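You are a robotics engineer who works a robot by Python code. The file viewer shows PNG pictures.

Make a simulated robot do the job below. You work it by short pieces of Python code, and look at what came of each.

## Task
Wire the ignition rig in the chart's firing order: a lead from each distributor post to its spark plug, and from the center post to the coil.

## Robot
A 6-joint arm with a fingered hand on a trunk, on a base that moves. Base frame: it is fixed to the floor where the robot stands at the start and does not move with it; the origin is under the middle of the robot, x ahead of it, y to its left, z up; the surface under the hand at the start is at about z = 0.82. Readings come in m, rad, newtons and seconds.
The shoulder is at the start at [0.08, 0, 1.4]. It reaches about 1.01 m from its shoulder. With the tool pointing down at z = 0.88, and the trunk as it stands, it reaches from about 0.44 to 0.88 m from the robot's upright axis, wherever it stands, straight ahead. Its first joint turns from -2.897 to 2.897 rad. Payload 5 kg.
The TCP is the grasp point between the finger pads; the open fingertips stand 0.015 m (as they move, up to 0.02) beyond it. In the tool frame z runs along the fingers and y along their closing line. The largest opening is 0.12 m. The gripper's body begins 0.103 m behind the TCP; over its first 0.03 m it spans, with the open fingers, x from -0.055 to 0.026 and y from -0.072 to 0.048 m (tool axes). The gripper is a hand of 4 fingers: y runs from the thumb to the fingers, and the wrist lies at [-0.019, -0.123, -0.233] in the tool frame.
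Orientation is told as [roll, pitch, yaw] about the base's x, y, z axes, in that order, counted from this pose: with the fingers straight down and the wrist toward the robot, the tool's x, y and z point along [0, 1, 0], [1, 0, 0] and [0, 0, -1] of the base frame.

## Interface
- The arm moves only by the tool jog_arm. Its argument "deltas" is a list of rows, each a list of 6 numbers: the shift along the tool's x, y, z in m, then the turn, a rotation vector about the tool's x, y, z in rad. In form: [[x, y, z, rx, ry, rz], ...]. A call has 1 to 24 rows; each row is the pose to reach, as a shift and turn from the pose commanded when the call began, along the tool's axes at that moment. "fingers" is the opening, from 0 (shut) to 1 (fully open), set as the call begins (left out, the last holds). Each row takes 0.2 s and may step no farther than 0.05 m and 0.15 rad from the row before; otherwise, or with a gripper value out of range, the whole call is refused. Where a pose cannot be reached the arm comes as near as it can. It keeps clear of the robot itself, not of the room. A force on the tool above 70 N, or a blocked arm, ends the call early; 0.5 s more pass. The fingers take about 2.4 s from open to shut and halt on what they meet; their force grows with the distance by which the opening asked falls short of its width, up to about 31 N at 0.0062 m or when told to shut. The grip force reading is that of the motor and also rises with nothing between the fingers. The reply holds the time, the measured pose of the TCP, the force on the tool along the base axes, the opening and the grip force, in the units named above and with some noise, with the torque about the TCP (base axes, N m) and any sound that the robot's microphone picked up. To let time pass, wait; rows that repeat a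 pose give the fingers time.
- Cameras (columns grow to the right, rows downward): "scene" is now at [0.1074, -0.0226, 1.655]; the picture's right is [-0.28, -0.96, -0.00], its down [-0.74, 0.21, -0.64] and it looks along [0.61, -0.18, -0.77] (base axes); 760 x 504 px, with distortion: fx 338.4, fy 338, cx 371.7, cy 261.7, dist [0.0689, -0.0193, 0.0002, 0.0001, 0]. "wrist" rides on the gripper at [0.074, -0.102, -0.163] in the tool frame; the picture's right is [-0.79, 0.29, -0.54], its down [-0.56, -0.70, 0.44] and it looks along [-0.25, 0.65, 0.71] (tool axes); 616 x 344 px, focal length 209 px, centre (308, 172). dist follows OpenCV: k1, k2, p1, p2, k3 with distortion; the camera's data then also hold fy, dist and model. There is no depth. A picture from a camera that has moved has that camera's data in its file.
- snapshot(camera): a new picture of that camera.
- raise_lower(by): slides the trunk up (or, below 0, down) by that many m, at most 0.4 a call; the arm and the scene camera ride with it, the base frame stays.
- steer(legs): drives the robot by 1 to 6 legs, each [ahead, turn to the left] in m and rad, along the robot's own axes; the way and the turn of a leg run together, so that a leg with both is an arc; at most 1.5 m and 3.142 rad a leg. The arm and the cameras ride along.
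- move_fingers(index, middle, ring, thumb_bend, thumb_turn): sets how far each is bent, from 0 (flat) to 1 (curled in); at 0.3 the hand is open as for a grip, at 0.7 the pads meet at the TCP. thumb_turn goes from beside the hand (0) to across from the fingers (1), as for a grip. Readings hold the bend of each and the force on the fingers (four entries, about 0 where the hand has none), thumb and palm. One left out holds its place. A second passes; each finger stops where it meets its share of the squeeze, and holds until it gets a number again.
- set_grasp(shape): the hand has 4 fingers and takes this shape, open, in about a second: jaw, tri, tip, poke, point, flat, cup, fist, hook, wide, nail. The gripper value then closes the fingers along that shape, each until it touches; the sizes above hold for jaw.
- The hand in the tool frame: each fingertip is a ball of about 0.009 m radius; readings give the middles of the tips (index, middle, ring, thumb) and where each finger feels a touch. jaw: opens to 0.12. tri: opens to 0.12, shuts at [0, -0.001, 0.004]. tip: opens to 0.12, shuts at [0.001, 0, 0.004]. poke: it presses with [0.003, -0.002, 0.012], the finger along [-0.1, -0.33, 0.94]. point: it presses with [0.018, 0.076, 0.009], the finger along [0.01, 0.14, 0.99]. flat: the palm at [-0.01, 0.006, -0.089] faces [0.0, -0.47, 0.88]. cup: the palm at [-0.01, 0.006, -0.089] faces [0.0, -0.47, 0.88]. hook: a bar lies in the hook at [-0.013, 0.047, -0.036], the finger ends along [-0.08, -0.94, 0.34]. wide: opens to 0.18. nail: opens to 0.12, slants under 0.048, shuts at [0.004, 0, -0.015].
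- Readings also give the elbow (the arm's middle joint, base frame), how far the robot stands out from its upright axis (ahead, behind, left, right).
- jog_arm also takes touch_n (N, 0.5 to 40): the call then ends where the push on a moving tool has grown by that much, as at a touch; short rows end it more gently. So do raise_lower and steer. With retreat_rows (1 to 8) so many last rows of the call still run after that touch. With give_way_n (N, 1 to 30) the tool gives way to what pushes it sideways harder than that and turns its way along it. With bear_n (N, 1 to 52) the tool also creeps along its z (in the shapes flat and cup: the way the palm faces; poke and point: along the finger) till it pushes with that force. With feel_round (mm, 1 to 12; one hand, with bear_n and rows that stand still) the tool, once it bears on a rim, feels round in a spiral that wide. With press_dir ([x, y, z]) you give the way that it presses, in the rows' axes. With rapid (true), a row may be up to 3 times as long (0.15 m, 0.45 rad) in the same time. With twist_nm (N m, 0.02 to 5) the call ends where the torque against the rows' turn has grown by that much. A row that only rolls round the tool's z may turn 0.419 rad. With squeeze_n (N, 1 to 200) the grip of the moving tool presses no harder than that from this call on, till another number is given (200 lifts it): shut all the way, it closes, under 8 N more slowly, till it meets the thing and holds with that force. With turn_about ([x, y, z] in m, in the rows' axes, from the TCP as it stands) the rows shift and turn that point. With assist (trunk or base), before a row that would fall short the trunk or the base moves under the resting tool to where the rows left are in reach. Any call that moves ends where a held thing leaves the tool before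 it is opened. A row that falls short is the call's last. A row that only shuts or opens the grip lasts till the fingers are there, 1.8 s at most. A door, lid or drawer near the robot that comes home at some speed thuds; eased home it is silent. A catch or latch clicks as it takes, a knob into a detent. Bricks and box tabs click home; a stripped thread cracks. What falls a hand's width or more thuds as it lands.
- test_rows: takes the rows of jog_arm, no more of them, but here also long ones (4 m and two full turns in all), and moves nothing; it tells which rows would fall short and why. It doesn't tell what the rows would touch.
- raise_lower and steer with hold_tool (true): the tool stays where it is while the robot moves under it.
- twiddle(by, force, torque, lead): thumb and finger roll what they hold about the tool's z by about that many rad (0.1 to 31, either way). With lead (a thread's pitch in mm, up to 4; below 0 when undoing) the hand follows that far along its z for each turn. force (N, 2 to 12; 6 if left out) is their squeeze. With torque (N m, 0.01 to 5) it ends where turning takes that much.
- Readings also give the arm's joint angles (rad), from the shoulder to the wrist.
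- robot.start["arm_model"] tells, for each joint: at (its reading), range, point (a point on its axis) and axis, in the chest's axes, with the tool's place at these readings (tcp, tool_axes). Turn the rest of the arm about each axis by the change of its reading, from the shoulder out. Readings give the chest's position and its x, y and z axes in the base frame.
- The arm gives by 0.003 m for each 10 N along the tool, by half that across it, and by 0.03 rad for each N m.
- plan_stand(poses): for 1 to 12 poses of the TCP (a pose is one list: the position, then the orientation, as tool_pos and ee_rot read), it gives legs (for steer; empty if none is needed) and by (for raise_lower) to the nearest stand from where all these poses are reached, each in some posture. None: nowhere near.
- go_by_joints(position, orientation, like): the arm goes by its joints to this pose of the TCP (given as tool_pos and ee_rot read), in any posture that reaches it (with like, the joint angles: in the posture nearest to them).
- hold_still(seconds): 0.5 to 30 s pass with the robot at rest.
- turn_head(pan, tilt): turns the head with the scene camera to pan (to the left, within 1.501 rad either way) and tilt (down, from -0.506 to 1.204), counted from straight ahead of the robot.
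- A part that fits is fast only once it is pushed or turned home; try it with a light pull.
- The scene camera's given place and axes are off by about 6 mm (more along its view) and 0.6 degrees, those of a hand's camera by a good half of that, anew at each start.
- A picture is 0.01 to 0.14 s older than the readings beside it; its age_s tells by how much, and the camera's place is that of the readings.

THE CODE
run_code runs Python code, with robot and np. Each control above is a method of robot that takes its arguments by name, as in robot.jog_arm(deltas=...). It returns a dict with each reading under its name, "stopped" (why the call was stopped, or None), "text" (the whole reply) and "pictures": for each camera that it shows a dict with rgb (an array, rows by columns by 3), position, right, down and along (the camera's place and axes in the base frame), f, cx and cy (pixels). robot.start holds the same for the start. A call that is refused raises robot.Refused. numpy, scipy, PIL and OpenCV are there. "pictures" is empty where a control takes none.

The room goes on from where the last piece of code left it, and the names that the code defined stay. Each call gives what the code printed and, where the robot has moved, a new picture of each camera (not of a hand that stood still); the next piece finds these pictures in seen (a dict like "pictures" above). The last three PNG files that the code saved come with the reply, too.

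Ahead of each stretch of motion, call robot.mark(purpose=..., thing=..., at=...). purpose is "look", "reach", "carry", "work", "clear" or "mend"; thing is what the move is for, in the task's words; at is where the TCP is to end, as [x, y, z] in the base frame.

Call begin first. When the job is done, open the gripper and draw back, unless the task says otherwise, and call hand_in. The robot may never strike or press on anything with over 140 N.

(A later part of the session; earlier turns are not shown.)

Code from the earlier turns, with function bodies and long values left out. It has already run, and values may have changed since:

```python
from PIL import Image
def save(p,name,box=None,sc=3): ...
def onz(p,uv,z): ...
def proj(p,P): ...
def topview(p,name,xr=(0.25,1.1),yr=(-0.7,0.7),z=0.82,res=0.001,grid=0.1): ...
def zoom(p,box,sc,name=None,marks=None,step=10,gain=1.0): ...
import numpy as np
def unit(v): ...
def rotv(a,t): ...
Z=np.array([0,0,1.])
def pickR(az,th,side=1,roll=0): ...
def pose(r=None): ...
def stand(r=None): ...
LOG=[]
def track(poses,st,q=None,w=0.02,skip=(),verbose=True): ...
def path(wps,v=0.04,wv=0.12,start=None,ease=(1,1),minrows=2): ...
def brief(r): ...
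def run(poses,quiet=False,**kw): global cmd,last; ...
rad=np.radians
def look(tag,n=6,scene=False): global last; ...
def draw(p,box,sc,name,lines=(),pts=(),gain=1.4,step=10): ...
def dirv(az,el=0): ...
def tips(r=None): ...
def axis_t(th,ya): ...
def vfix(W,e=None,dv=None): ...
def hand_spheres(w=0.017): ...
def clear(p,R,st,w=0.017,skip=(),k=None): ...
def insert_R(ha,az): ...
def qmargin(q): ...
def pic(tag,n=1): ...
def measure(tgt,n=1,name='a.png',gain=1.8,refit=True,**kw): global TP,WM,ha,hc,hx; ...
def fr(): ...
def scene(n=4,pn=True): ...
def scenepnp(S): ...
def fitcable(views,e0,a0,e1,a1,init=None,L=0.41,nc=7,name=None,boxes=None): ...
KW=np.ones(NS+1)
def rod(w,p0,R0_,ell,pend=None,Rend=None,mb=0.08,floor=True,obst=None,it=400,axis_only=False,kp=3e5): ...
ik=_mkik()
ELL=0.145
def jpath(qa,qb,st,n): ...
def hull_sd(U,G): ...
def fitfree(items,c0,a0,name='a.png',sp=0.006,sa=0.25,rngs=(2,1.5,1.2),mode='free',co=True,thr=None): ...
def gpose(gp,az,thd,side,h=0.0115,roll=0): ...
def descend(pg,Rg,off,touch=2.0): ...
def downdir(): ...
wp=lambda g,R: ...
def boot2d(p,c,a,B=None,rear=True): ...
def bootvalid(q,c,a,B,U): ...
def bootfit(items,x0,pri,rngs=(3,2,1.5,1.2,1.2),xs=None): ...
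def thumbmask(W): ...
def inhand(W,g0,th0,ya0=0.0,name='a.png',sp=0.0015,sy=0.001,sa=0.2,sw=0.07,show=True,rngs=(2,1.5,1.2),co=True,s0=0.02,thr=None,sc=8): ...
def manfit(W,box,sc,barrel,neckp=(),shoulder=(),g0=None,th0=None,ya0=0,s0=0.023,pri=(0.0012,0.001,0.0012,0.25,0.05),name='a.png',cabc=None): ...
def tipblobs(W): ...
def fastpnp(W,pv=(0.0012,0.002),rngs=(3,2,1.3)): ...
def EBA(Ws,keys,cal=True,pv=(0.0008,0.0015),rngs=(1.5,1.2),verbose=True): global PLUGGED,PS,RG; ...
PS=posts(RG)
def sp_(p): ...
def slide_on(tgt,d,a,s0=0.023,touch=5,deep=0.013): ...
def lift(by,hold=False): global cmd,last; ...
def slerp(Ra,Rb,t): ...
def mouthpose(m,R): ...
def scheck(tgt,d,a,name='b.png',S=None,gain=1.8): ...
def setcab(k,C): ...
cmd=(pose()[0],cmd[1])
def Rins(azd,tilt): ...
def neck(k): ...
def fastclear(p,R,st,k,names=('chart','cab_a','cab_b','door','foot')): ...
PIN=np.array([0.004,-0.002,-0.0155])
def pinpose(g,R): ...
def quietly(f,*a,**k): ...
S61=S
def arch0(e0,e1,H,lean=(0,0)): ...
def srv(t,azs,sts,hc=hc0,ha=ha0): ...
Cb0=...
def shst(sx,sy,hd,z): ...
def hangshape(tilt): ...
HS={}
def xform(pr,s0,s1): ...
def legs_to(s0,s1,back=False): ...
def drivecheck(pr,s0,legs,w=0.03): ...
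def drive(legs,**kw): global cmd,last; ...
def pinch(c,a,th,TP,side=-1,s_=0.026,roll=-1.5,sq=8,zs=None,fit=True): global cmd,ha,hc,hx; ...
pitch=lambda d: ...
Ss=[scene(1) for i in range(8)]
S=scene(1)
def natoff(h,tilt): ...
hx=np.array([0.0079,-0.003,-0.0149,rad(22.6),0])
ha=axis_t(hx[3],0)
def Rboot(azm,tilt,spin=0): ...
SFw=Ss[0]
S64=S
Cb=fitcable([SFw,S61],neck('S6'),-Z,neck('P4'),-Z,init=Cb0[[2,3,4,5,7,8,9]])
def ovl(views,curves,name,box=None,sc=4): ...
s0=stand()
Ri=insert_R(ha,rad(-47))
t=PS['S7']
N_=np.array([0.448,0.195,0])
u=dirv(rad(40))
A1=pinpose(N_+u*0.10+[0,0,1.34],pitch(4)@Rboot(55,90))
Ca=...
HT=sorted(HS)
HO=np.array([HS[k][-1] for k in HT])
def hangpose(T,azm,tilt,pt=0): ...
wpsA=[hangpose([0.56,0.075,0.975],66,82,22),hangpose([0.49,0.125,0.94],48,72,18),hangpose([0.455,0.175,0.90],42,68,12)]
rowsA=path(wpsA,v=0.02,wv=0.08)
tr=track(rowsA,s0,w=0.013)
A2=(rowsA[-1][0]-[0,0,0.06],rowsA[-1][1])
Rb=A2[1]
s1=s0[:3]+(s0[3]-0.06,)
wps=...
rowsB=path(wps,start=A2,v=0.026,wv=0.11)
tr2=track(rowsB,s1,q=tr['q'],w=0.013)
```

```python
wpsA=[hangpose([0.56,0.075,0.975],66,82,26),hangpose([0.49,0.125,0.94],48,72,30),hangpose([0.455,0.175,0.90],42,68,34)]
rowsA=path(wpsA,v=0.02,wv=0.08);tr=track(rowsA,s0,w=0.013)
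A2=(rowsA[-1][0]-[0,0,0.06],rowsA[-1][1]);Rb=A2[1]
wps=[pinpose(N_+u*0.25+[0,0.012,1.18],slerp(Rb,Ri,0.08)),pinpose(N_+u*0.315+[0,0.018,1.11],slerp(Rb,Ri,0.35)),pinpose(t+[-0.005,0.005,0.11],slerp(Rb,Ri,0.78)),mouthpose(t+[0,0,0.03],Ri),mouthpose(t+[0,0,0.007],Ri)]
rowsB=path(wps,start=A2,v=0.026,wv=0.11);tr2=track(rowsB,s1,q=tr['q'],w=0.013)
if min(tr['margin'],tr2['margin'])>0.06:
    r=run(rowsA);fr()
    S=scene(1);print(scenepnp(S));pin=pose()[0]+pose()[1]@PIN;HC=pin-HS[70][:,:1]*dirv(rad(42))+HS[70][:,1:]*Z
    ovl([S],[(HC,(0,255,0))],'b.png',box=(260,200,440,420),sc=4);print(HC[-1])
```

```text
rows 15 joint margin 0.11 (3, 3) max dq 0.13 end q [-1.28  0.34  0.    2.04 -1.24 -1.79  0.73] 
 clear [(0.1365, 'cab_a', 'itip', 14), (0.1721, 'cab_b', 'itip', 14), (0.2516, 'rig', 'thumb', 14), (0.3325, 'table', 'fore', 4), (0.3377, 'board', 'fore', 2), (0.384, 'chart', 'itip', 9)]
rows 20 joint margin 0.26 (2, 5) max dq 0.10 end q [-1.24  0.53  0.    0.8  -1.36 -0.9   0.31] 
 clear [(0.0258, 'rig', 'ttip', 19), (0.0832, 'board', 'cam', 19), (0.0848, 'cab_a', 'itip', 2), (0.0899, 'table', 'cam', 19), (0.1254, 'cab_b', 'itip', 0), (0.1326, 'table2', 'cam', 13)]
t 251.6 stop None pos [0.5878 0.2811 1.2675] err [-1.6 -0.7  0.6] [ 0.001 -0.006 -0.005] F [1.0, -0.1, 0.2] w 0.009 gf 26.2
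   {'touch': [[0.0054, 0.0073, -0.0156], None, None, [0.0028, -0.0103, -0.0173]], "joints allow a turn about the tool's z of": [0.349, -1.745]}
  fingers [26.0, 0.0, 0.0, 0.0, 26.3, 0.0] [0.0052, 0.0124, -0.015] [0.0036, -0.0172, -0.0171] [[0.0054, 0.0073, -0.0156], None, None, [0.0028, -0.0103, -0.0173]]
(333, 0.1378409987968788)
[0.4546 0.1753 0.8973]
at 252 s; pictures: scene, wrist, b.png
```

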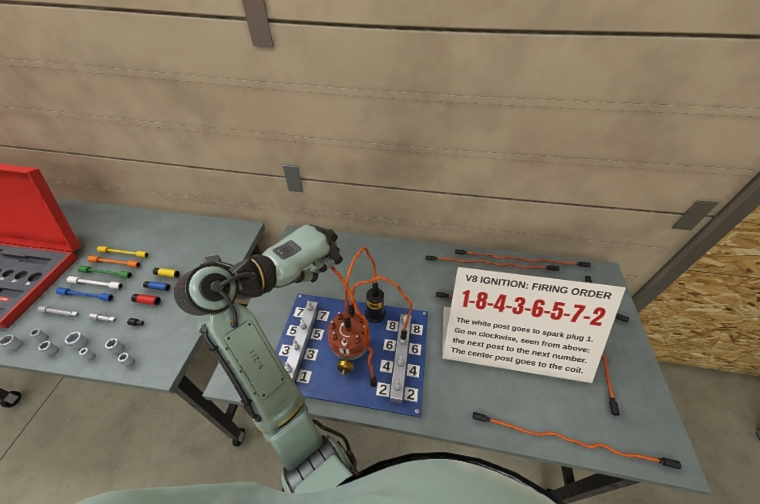

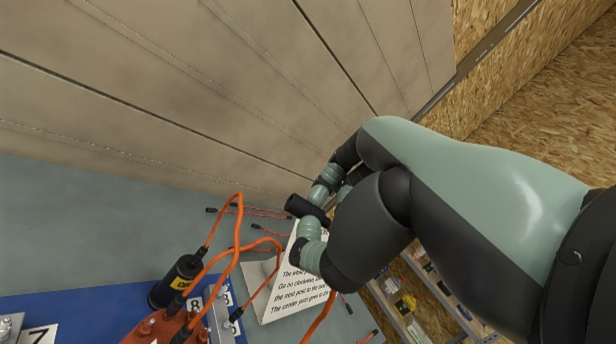

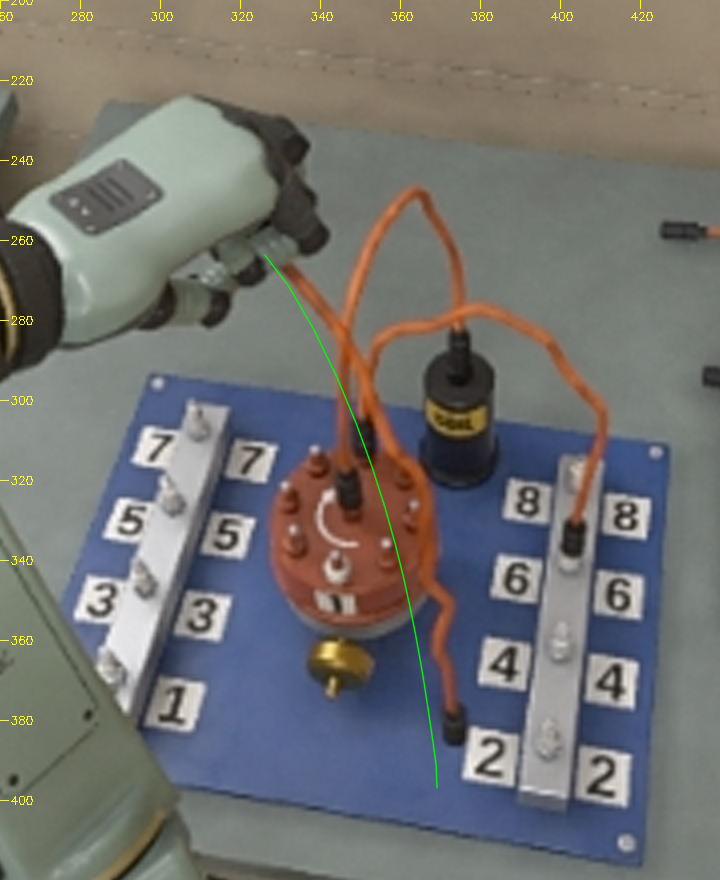

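```python
W=look('c65',2);hc,ha,hx=inhand(W,hx[:3],hx[3],hx[4],name='a.png',sw=0.2);print(pose()[1]@ha)
S=scene(1);q=vfix(S);print([np.round(onz(q,(373.5,385),z),3) for z in(0.88,0.9,0.92)])
zoom(S,(340,340,410,410),8,'b.png')
```

```text
inhand pt [  9.4  -2.2 -14.2] th -6.9 yaw -1.8 sd [0.22 0.41 0.6 ] [1.1 0.7] mouth [ 29.2  -2.9 -16.6] n 44 0 rms 0.10
[0.5103 0.8591 0.0398]
[array([0.492, 0.171, 0.88 ]), array([0.484, 0.169, 0.9  ]), array([0.477, 0.168, 0.92 ])]
at 257 s; pictures: a.png, b.png
```

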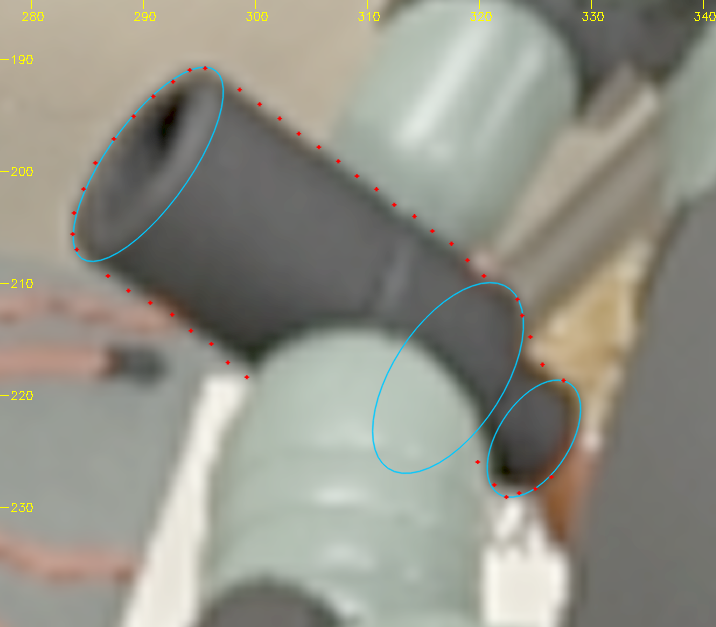

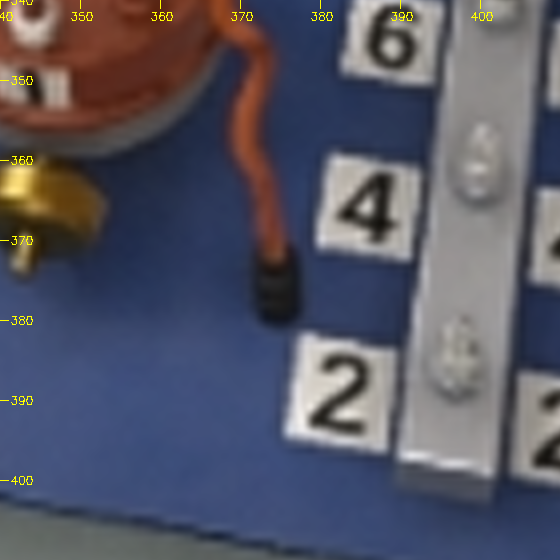

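```python
Rb=cmd[1];Ri=Rins(-14,25);s0=stand()
for az in(-20,-14,-8):
    for tl in(20,25,30):
        R=Rins(az,tl);p=PS['S7']+[0,0,0.008]-R@PIN;print(az,tl,clear(p,R,s0,0.02)[:2],[round(qmargin(k[0]),2) for k in ik(p,R,s0,False)])
wps=[pinpose([0.545,0.298,1.252],Rb),pinpose([0.58,0.33,1.218],slerp(Rb,Ri,0.05)),pinpose([0.645,0.378,1.17],slerp(Rb,Ri,0.2)),pinpose([0.695,0.415,1.10],slerp(Rb,Ri,0.5)),pinpose(t+[-0.002,0.002,0.11],slerp(Rb,Ri,0.87)),pinpose(t+[0,0,0.06],Ri)]
rowsB=path(wps,v=0.024,wv=0.11);tr2=track(rowsB,s0,w=0.013);print(np.round(tr2['qs'],2)[::3])
```

```text
-20 20 [(0.0075, 'rig', 'ttip'), (0.053, 'board', 'cam')] [np.float64(0.67), np.float64(0.63)]
-20 25 [(0.0076, 'rig', 'ttip'), (0.0672, 'board', 'cam')] [np.float64(0.65), np.float64(0.31)]
-20 30 [(0.0076, 'rig', 'ttip'), (0.0801, 'board', 'index')] [np.float64(0.64), np.float64(-0.1)]
-14 20 [(0.0075, 'rig', 'ttip'), (0.053, 'board', 'cam')] [np.float64(0.62), np.float64(0.63)]
-14 25 [(0.0076, 'rig', 'ttip'), (0.0672, 'board', 'cam')] [np.float64(0.62), np.float64(0.28)]
-14 30 [(0.0076, 'rig', 'ttip'), (0.0705, 'cab_a', 'wrist')] [np.float64(0.62), np.float64(0.27)]
-8 20 [(0.0075, 'rig', 'ttip'), (0.053, 'board', 'cam')] [np.float64(-0.07), np.float64(0.61)]
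-8 25 [(0.0076, 'rig', 'ttip'), (0.0581, 'cab_a', 'wrist')] [np.float64(-0.22), np.float64(0.6)]
-8 30 [(0.0076, 'rig', 'ttip'), (0.0517, 'cab_a', 'wrist')] [np.float64(0.61), np.float64(0.02)]
rows 25 joint margin 0.18 (2, 5) max dq 0.18 end q [-1.04  0.28  0.    1.12 -0.67 -0.23 -0.59] 
 clear [(0.0451, 'rig', 'cam', 24), (0.0795, 'cab_a', 'wrist', 24), (0.1083, 'cab_b', 'wrist', 24), (0.1192, 'board', 'cam', 24), (0.1259, 'table', 'cam', 24), (0.1718, 'table2', 'index', 24)]
[[-1.29  0.33  0.    2.05 -1.25 -1.79  0.73]
 [-1.36  0.26  0.    2.01 -1.27 -1.79  0.83]
 [-1.34  0.31  0.    1.8  -1.23 -1.63  0.87]
 [-1.31  0.34  0.    1.59 -1.23 -1.41  0.84]
 [-1.27  0.34  0.    1.45 -1.24 -1.14  0.71]
 [-1.22  0.31  0.    1.37 -1.23 -0.88  0.53]
 [-1.16  0.28  0.    1.32 -1.15 -0.62  0.25]
 [-1.09  0.27  0.    1.25 -0.93 -0.39 -0.18]
 [-1.04  0.28  0.    1.12 -0.67 -0.23 -0.59]]
at 257 s; pictures: none, as the robot has not moved
```

```python
Ri=Rins(-17,24)
wps=[pinpose([0.545,0.298,1.252],Rb),pinpose([0.58,0.33,1.218],slerp(Rb,Ri,0.05)),pinpose([0.645,0.378,1.17],slerp(Rb,Ri,0.2)),pinpose([0.695,0.415,1.10],slerp(Rb,Ri,0.5)),pinpose(t+[-0.002,0.002,0.11],slerp(Rb,Ri,0.87)),pinpose(t+[0,0,0.05],Ri)]
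rowsB=path(wps,v=0.026,wv=0.115);tr2=track(rowsB,s0,w=0.013)
r=run(rowsB,squeeze_n=14);fr()
W=look('c66',2);hc,ha,hx=inhand(W,hx[:3],rad(5),0,name='a.png',sa=0.35,sw=0.12);print(pose()[1]@ha)
S=scene(1);scenepnp(S);zoom(S,(260,260,420,420),6,'b.png')
```

```text
rows 23 joint margin 0.19 (2, 5) max dq 0.13 end q [-1.07  0.3   0.    1.05 -1.06 -0.25 -0.18] 
 clear [(0.0444, 'rig', 'itip', 22), (0.0888, 'cab_a', 'wrist', 22), (0.1064, 'board', 'cam', 22), (0.1131, 'table', 'cam', 22), (0.1141, 'cab_b', 'wrist', 22), (0.17, 'table2', 'index', 22)]
t 262.2 stop None pos [0.7296 0.4162 0.9554] err [-1.7 -2.8  0.7] [ 0.004 -0.    -0.002] F [0.1, -0.6, 0.1] w 0.0095 gf 14.3
   {'touch': [[0.0059, 0.0061, -0.0152], None, None, [0.0029, -0.011, -0.0162]], "joints allow a turn about the tool's z of": [0.0, 0.0]}
  fingers [14.0, 0.0, 0.1, 0.0, 15.3, 0.1] [0.0052, 0.0124, -0.015] [0.0032, -0.0183, -0.0171] [[0.0059, 0.0061, -0.0152], None, None, [0.0029, -0.011, -0.0162]]
inhand pt [  9.6  -1.6 -12.1] th -3.6 yaw 0.6 sd [0.18 0.28 0.43] [0.6 0.4] mouth [ 29.6  -1.4 -13.4] n 42 7 rms 0.15
[-0.4396  0.1506 -0.8855]
at 265 s; pictures: scene, wrist, a.png, b.png
```

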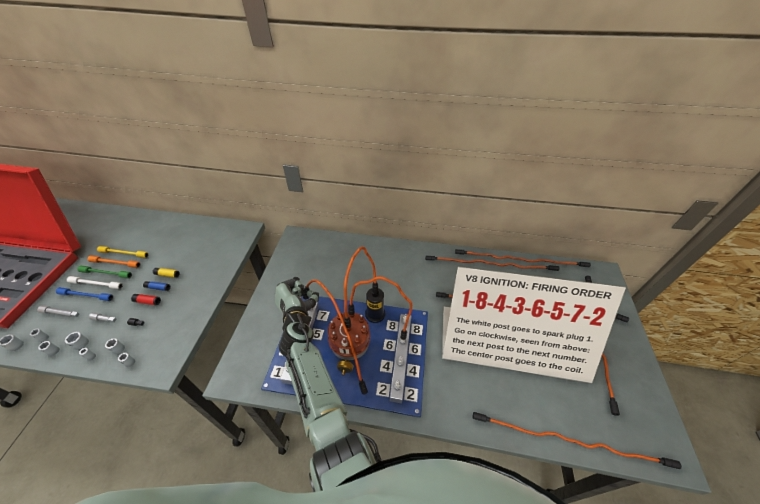

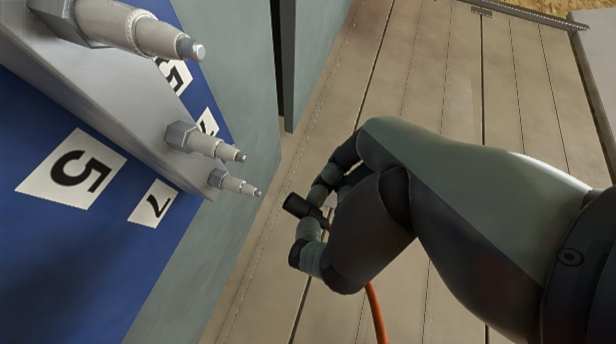

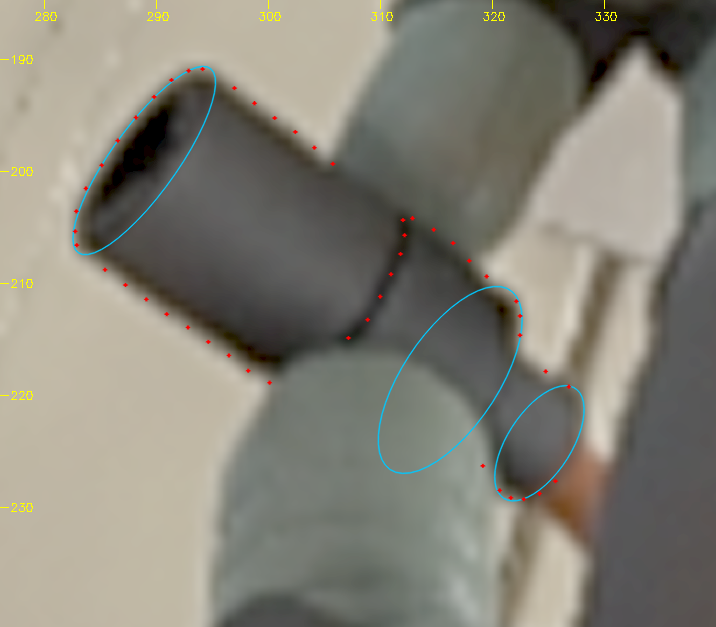

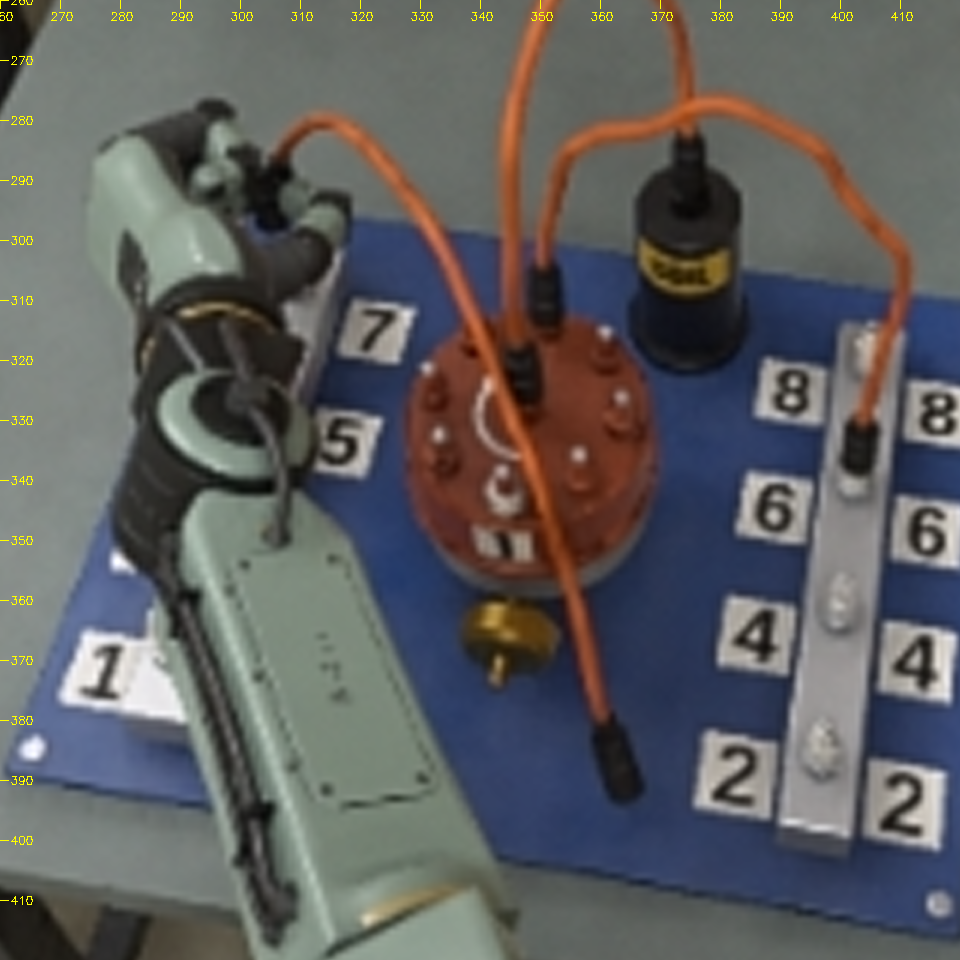

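```python
Ri=Rins(-19,12);off=pose()[0]-cmd[0]
p1=mouthpose(t+[0,0,0.007],Ri)[0]-off*0.7
rows=path([(p1+[0,0,0.008],slerp(cmd[1],Ri,0.85)),(p1,Ri)],v=0.012,wv=0.07);tr=track(rows,stand(),w=0.013)
R=Ri;print(clear(p1-[0,0,0.028],R,stand(),0.013)[:3])
r=run(rows,squeeze_n=16);fr()
d,a=measure('S7',3);S=scheck('S7',d,a)
```

```text
rows 6 joint margin 0.60 (2, 1) max dq 0.33 end q [-1.11  0.4   0.    0.7  -2.25 -0.44  0.92] 
 clear [(0.0255, 'rig', 'thumb', 5), (0.0531, 'board', 'cam', 5), (0.0598, 'table', 'cam', 5), (0.0902, 'cab_a', 'wrist', 0), (0.1151, 'cab_b', 'wrist', 0), (0.1683, 'table2', 'palm', 5)]
[(-0.0025, 'rig', 'thumb'), (0.0251, 'board', 'cam'), (0.0318, 'table', 'cam')]
t 269.2 stop None pos [0.7345 0.4185 0.9401] err [-1.  -0.1  0.1] [ 0.004 -0.002 -0.003] F [0.2, 0.0, -0.4] w 0.0087 gf 15.4
   {'touch': [[0.0047, 0.0064, -0.0142], None, None, [0.0013, -0.0097, -0.0164]], "joints allow a turn about the tool's z of": [0.175, 0.0]}
  fingers [14.8, 0.1, 0.1, 0.0, 14.7, 0.0] [0.0052, 0.0125, -0.0133] [0.0023, -0.0174, -0.0173] [[0.0047, 0.0064, -0.0142], None, None, [0.0013, -0.0097, -0.0164]]
inhand pt [  9.2  -1.7 -10.8] th 8.9 yaw -2.6 sd [0.2  0.32 0.49] [0.7 0.4] mouth [29.  -2.6 -7.7] n 43 7 rms 0.17
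pnp 79 0.29 true-cmd [-0.5  0.8  2.1] | mouth-tip mm [ 5.8 -0.4  7.9] axis [-0.06 -0.03 -1.  ] tilt 3.9
scene pnp (302, 0.17338484001279575)
at 272 s; pictures: scene, wrist, a.png, b.png
```

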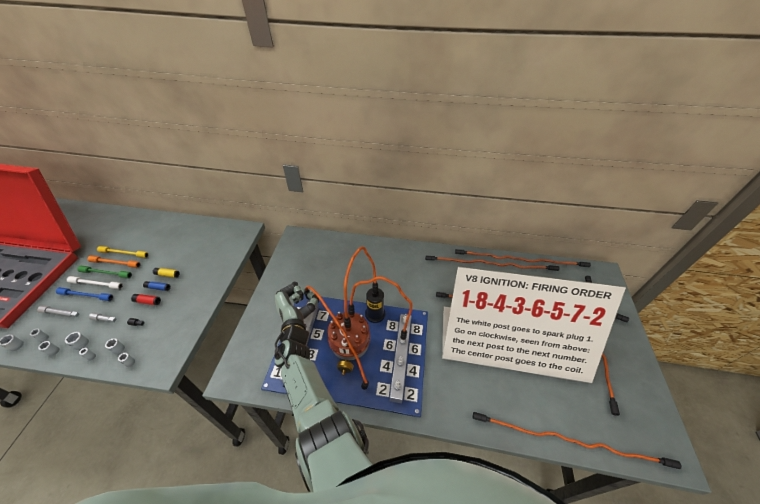

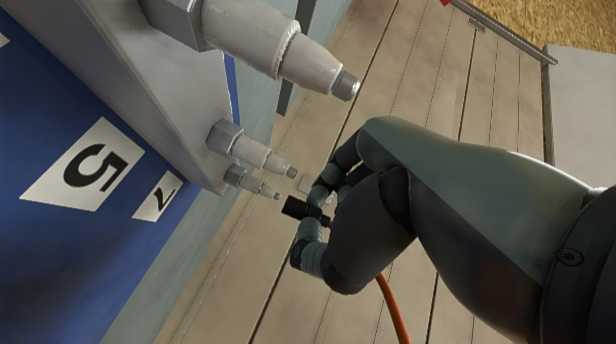

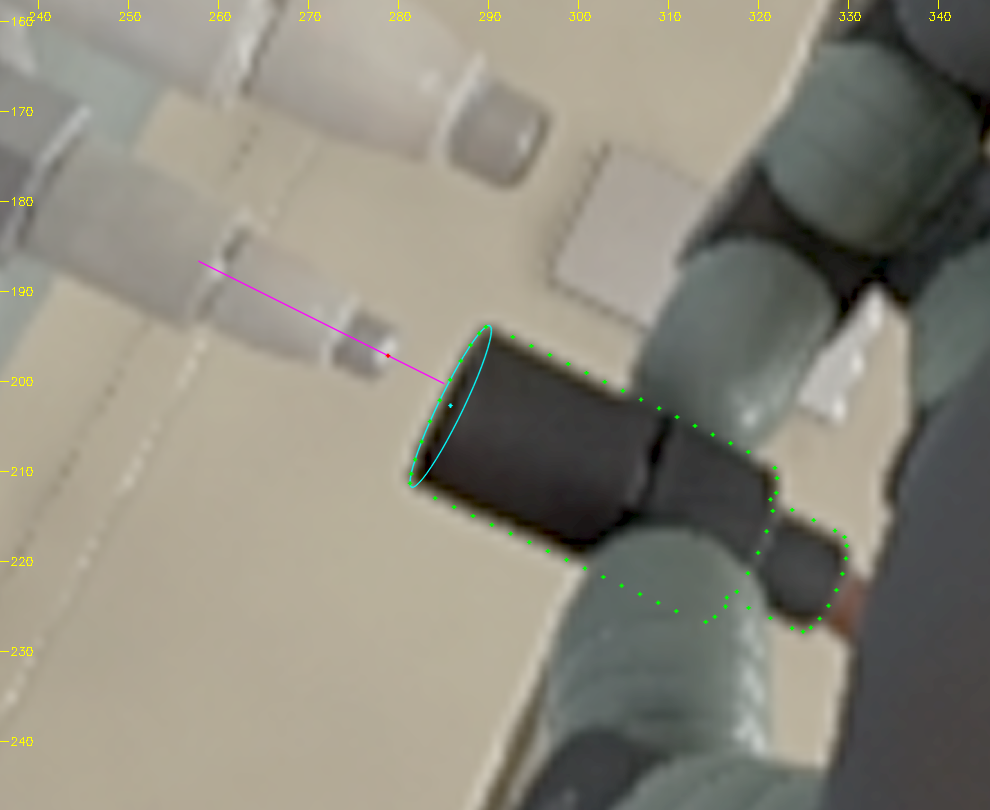

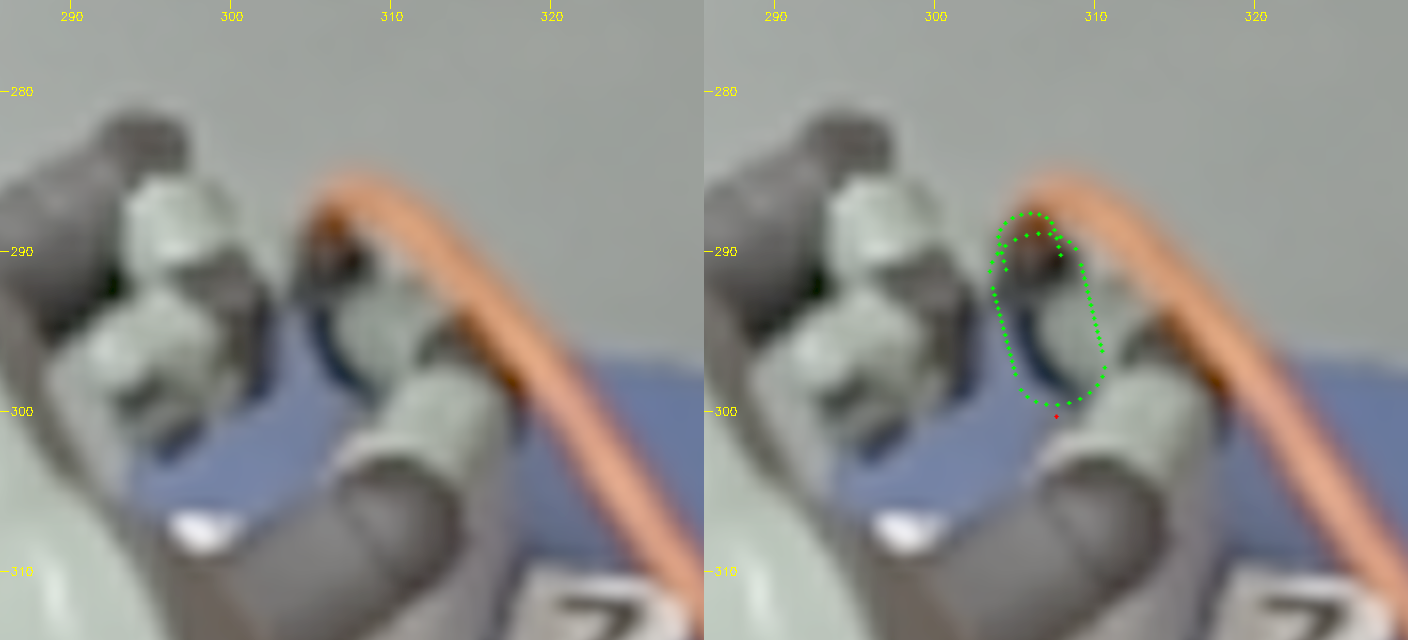

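```python
import inspect
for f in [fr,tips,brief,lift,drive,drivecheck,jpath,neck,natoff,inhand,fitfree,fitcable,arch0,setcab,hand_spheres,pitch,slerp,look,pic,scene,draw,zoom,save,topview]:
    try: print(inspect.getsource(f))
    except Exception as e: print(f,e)
d,a=measure('S7',3)
S=scheck('S7',d,a)
print(hc,ha,hx)
```

```text
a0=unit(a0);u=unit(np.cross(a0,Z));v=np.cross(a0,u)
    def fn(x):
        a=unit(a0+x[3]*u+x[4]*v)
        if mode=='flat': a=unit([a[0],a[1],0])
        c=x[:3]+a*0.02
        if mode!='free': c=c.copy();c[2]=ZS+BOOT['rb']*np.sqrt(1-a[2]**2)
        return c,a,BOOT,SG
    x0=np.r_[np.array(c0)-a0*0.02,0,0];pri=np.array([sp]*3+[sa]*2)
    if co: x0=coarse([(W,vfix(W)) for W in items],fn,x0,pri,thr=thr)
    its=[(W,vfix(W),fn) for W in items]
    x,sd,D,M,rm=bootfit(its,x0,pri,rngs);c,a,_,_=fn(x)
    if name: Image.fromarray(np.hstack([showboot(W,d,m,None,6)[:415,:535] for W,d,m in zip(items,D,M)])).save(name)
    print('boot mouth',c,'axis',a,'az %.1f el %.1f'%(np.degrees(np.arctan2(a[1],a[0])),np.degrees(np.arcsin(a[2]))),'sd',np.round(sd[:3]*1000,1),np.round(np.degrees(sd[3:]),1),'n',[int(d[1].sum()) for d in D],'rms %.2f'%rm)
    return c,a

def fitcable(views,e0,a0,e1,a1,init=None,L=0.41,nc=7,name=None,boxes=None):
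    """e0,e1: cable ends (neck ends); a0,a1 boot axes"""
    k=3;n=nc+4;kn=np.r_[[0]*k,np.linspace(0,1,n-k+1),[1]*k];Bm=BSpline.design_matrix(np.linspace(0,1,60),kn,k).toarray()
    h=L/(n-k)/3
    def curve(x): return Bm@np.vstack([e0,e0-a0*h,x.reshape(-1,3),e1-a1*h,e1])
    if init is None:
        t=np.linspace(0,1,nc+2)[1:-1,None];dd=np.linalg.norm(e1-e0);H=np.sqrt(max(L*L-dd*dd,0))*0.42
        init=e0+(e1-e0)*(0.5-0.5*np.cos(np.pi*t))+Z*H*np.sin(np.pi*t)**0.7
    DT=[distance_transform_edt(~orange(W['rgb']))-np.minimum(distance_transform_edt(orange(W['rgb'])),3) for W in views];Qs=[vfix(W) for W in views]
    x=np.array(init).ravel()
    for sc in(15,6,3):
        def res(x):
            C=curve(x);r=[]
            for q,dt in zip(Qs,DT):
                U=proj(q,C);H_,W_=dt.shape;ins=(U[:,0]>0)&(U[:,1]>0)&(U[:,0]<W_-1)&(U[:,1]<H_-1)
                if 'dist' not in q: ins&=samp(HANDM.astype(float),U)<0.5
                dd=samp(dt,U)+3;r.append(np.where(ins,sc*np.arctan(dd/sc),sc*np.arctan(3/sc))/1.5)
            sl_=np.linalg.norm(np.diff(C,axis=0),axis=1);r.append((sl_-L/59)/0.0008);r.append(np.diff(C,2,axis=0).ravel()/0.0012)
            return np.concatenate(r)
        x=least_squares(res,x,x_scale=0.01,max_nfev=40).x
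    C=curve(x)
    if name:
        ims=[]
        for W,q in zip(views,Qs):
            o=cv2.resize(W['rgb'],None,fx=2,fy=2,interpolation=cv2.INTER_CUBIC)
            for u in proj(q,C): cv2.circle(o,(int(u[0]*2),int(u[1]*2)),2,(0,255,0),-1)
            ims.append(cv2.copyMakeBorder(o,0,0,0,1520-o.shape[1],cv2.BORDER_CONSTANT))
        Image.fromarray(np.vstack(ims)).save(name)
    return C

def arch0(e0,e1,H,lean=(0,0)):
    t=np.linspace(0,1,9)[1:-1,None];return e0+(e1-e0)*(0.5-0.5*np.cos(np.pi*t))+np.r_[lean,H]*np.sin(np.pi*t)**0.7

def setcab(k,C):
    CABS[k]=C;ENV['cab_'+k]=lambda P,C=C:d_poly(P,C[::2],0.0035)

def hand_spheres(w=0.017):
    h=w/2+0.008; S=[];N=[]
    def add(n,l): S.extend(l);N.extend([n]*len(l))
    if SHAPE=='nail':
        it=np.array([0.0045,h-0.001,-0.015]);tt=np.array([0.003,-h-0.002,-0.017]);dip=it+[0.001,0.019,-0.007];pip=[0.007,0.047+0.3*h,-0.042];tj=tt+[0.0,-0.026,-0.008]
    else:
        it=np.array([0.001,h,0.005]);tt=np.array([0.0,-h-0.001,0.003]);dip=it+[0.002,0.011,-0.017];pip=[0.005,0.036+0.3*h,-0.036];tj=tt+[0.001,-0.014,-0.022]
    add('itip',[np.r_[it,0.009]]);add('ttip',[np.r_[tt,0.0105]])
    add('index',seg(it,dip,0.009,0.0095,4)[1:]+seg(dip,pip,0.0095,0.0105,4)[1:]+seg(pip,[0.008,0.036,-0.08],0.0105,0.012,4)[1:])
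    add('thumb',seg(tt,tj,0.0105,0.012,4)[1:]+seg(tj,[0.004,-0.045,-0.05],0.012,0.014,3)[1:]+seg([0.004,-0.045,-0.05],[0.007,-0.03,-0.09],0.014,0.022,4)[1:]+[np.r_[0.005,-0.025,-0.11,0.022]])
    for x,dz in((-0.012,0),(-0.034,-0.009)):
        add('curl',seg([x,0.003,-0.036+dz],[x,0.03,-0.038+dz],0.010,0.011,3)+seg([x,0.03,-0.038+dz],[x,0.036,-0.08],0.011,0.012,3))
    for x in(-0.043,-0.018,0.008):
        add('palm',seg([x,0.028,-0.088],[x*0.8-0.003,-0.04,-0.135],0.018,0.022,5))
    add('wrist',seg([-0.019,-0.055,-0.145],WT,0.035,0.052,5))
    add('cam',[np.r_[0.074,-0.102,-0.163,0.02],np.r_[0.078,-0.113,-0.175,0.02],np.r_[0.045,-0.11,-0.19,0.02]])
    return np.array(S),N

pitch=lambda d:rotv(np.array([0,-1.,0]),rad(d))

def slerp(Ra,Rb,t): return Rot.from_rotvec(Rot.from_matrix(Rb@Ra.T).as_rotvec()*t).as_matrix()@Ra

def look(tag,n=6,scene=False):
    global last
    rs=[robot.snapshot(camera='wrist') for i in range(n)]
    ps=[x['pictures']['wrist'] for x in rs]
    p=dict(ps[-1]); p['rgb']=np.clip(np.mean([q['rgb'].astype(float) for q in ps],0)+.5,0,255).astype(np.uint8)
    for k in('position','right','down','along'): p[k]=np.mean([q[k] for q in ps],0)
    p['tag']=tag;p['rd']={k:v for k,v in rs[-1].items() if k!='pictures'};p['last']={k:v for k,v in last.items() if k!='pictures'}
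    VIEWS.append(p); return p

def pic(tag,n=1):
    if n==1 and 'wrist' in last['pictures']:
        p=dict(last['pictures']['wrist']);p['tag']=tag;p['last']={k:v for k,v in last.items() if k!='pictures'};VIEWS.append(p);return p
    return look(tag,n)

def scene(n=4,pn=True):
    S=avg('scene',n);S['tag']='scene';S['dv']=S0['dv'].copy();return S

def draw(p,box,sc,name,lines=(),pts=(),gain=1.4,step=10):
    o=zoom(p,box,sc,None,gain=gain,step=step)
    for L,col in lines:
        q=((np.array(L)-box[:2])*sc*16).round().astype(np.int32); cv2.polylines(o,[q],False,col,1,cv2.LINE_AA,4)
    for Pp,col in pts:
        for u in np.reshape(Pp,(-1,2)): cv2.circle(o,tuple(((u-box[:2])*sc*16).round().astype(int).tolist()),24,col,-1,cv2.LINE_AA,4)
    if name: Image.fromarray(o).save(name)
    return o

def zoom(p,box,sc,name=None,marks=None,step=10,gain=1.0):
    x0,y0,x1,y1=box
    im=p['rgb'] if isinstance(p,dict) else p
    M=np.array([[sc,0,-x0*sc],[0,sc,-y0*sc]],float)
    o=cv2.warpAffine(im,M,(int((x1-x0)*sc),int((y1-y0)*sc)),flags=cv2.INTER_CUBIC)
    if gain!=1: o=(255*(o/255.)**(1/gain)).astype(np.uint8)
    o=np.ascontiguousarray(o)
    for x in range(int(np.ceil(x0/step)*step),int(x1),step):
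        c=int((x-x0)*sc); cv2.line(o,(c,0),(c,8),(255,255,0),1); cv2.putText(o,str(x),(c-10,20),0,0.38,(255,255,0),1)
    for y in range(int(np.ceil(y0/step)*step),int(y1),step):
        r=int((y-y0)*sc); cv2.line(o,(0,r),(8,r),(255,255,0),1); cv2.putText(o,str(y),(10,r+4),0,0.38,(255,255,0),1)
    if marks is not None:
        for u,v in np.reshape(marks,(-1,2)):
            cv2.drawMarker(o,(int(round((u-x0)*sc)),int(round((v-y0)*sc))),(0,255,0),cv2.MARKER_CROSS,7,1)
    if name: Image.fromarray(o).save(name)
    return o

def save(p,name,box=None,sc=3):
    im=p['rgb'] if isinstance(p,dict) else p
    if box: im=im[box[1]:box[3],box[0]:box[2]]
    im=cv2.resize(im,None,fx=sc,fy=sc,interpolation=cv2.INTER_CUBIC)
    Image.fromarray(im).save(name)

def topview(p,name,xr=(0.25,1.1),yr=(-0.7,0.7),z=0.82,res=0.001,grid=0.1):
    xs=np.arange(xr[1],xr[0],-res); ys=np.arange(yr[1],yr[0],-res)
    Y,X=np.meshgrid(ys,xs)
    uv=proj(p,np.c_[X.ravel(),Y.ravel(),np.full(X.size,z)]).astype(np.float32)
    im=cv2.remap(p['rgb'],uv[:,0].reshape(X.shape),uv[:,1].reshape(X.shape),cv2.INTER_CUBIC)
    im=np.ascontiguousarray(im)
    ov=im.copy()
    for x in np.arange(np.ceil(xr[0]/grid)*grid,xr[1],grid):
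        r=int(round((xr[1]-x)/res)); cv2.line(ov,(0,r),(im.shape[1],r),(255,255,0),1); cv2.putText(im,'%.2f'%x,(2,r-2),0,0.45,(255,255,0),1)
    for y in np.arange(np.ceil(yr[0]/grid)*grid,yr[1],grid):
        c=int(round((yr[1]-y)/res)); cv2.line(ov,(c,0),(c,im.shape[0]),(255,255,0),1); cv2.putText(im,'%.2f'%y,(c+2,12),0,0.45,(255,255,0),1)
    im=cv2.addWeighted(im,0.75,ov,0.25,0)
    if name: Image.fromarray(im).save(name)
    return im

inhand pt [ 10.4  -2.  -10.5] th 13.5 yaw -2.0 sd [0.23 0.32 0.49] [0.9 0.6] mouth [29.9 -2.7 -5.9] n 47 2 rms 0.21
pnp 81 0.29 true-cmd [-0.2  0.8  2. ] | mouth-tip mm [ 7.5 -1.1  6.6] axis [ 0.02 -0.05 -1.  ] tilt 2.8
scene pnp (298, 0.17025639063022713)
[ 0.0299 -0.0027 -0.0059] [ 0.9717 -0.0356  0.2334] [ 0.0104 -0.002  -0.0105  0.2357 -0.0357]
at 278 s; pictures: a.png, b.png
```

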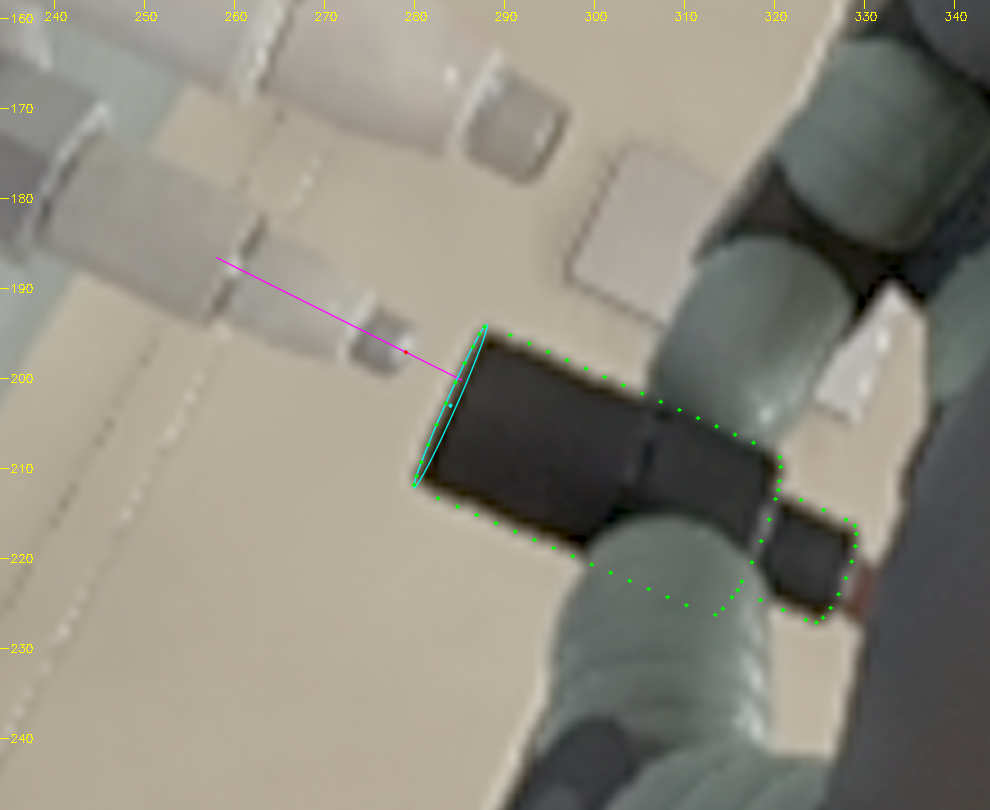

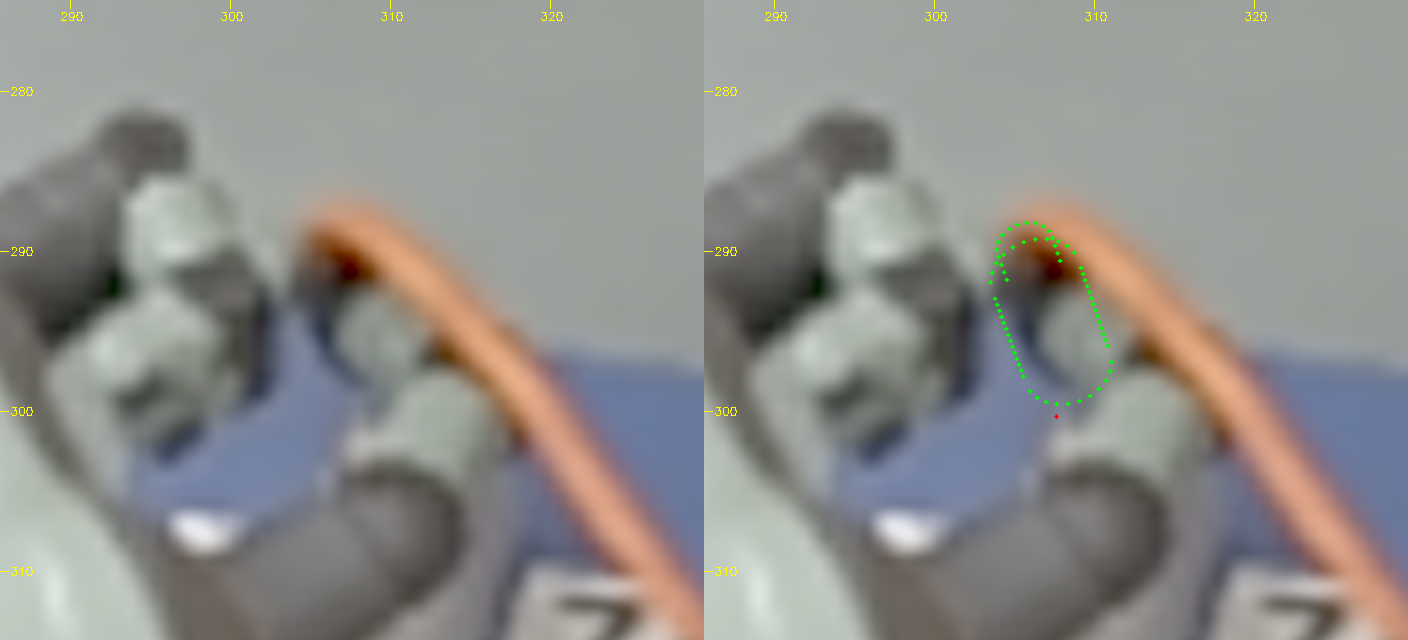

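```python
d=np.array([0.0060,-0.0010,0.0069]);a=unit(np.array([-0.02,-0.04,-1]))
pb=cmd[0]-d
r=slide_on('S7',d,a)
print(r['text'][-600:])
d2,a2=measure('S7',1)
```

```text
t 279.4 stop stopped in row 5: the force on the tool changed by as much as was asked; the commanded pose now lies on the row's line, as far along as the tool got pos [0.7288 0.4201 0.934 ] err [0. 0. 0.] [ 0.002  0.001 -0.003] F [-0.1, 0.0, 2.1] w 0.0086 gf 16.4
   {'touch': [[0.0052, 0.0062, -0.0143], None, None, [0.0012, -0.0099, -0.0162]], "joints allow a turn about the tool's z of": [0.175, 0.0], 'stopped in row 5': "the force on the tool changed by as much as was asked; the commanded pose now lies on the row's line, as far along as the tool got"}
  fingers [15.1, 0.0, 0.0, 0.0, 15.1, 0.0] [0.0052, 0.0125, -0.0133] [0.0023, -0.0174, -0.0173] [[0.0052, 0.0062, -0.0143], None, None, [0.0012, -0.0099, -0.0162]]
 -0.0162]]
joint angles: [-1.119, 0.393, 0.0, 0.696, -2.253, -0.459, 0.929]
elbow: [0.2578, 0.1971, 1.1941]
joints allow a turn about the tool's z of: [0.175, 0.0]
trunk travel left (down, up): [-0.835, 0.005]
robot x, y, heading: [0.0331, 0.1109, -0.437]
stands out: [0.496, 0.296, 0.634, 0.338]
chest position: [0.035, 0.1113, 1.5543]
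chest axes: [[0.9054, -0.4246, 0.0002], [0.4246, 0.9054, 0.0001], [-0.0002, 0.0, 1.0]]
head pan, tilt: [0.6, 0.85]
stopped in row 5: the force on the tool changed by as much as was asked; the commanded pose now lies on the row's line, as far along as the tool got
inhand pt [  9.6  -2.6 -10.8] th 23.1 yaw -2.4 sd [0.29 0.37 0.58] [1.9 1.1] mouth [28.  -3.5 -3. ] n 42 1 rms 0.21
pnp 89 0.29 true-cmd [-0.1  0.8  2.4] | mouth-tip mm [ 3.6 -1.2  2.4] axis [ 0.16 -0.1  -0.98] tilt 11.1
at 280 s; pictures: scene, wrist, a.png
```

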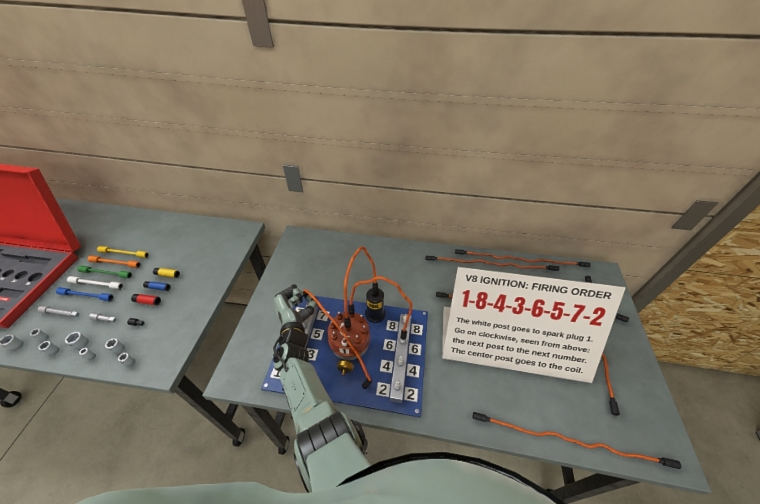

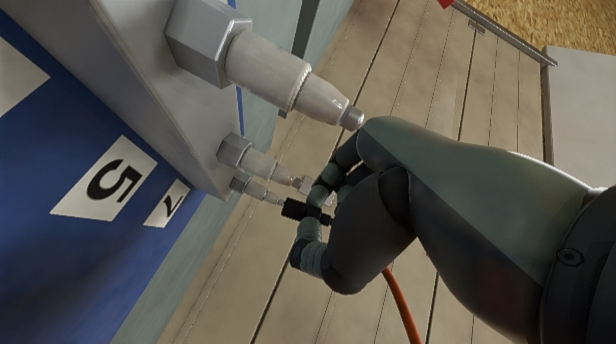

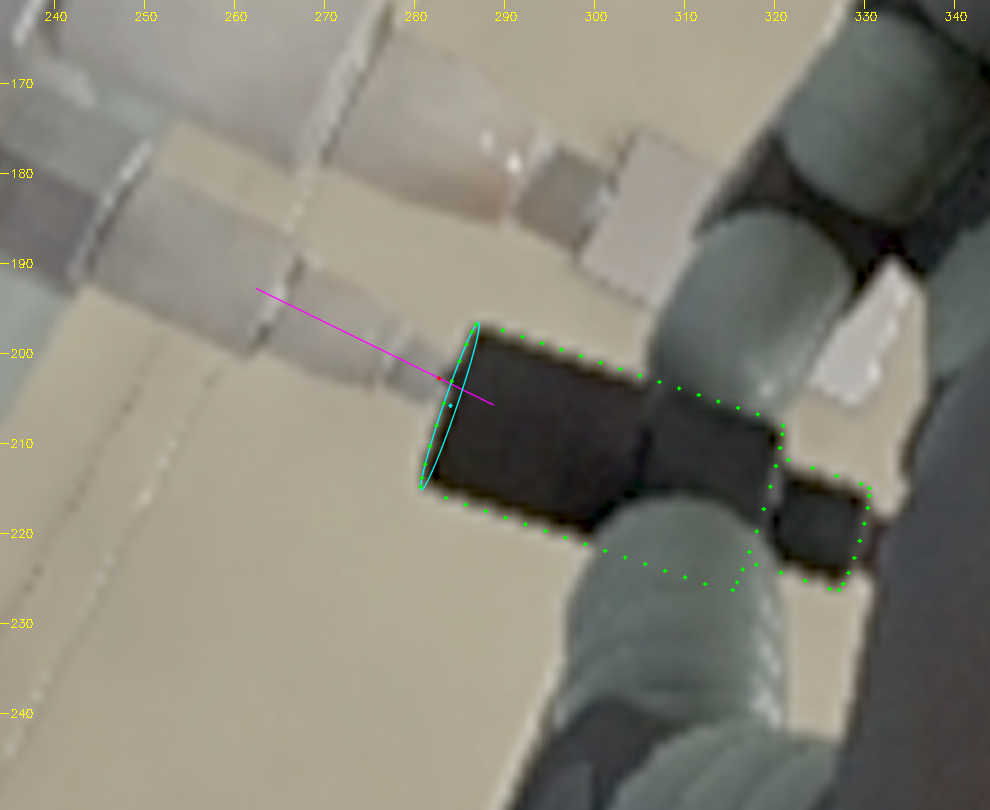

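```python
print(LOG[-1][:900])
r=robot.snapshot(camera='wrist');print(r['text'][:700])
print(clear(*pose(),stand(),0.0086)[:6])
W=look('s7b',6);fastpnp(W)
zoom(W,(240,165,350,245),9,'a.png',gain=2.2)
zoom(W,(200,60,420,260),4,'b.png',gain=1.6)
S=scheck('S7',d2,a2,name='c.png')
```

```text
t: 279.4
tool_pos: [0.7288, 0.4201, 0.934]
ee_rot: [-1.36, -0.002, 1.236]
wrist_force: [-0.1, 0.0, 2.1]
ft_torque: [0.05, -0.03, 0.01]
gripper_width: 0.0086
grasp_force: 16.4
shape: nail
bend: [0.74, 1.0, 1.0, 0.48, 1.0]
finger forces: [15.1, 0.0, 0.0, 0.0, 15.1, 0.0]
fingertips: [[0.0052, 0.0125, -0.0133], [-0.0108, -0.0025, -0.0694], [-0.0332, -0.0052, -0.0778], [0.0023, -0.0174, -0.0173]]
touch: [[0.0052, 0.0062, -0.0143], -, -, [0.0012, -0.0099, -0.0162]]
joint angles: [-1.119, 0.393, 0.0, 0.696, -2.253, -0.459, 0.929]
elbow: [0.2578, 0.1971, 1.1941]
joints allow a turn about the tool's z of: [0.175, 0.0]
trunk travel left (down, up): [-0.835, 0.005]
robot x, y, heading: [0.0331, 0.1109, -0.437]
stands out: [0.496, 0.296, 0.634, 0.338]
chest position: [0.035, 0.1113, 1.5543]
chest axes: [[0.9054, -0.4246, 0.0002], [0.4246, 0.9054, 0.0001], [-0.0002, 0.0, 1.0]]
head pan, tilt: [0.6, 0
taken
[(0.02, 'rig', 'thumb'), (0.0471, 'board', 'cam'), (0.0538, 'table', 'cam'), (0.1106, 'cab_a', 'wrist'), (0.1337, 'cab_b', 'wrist'), (0.1666, 'table2', 'palm')]
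scene pnp (295, 0.17158085634670703)
at 280 s; pictures: a.png, b.png, c.png
```

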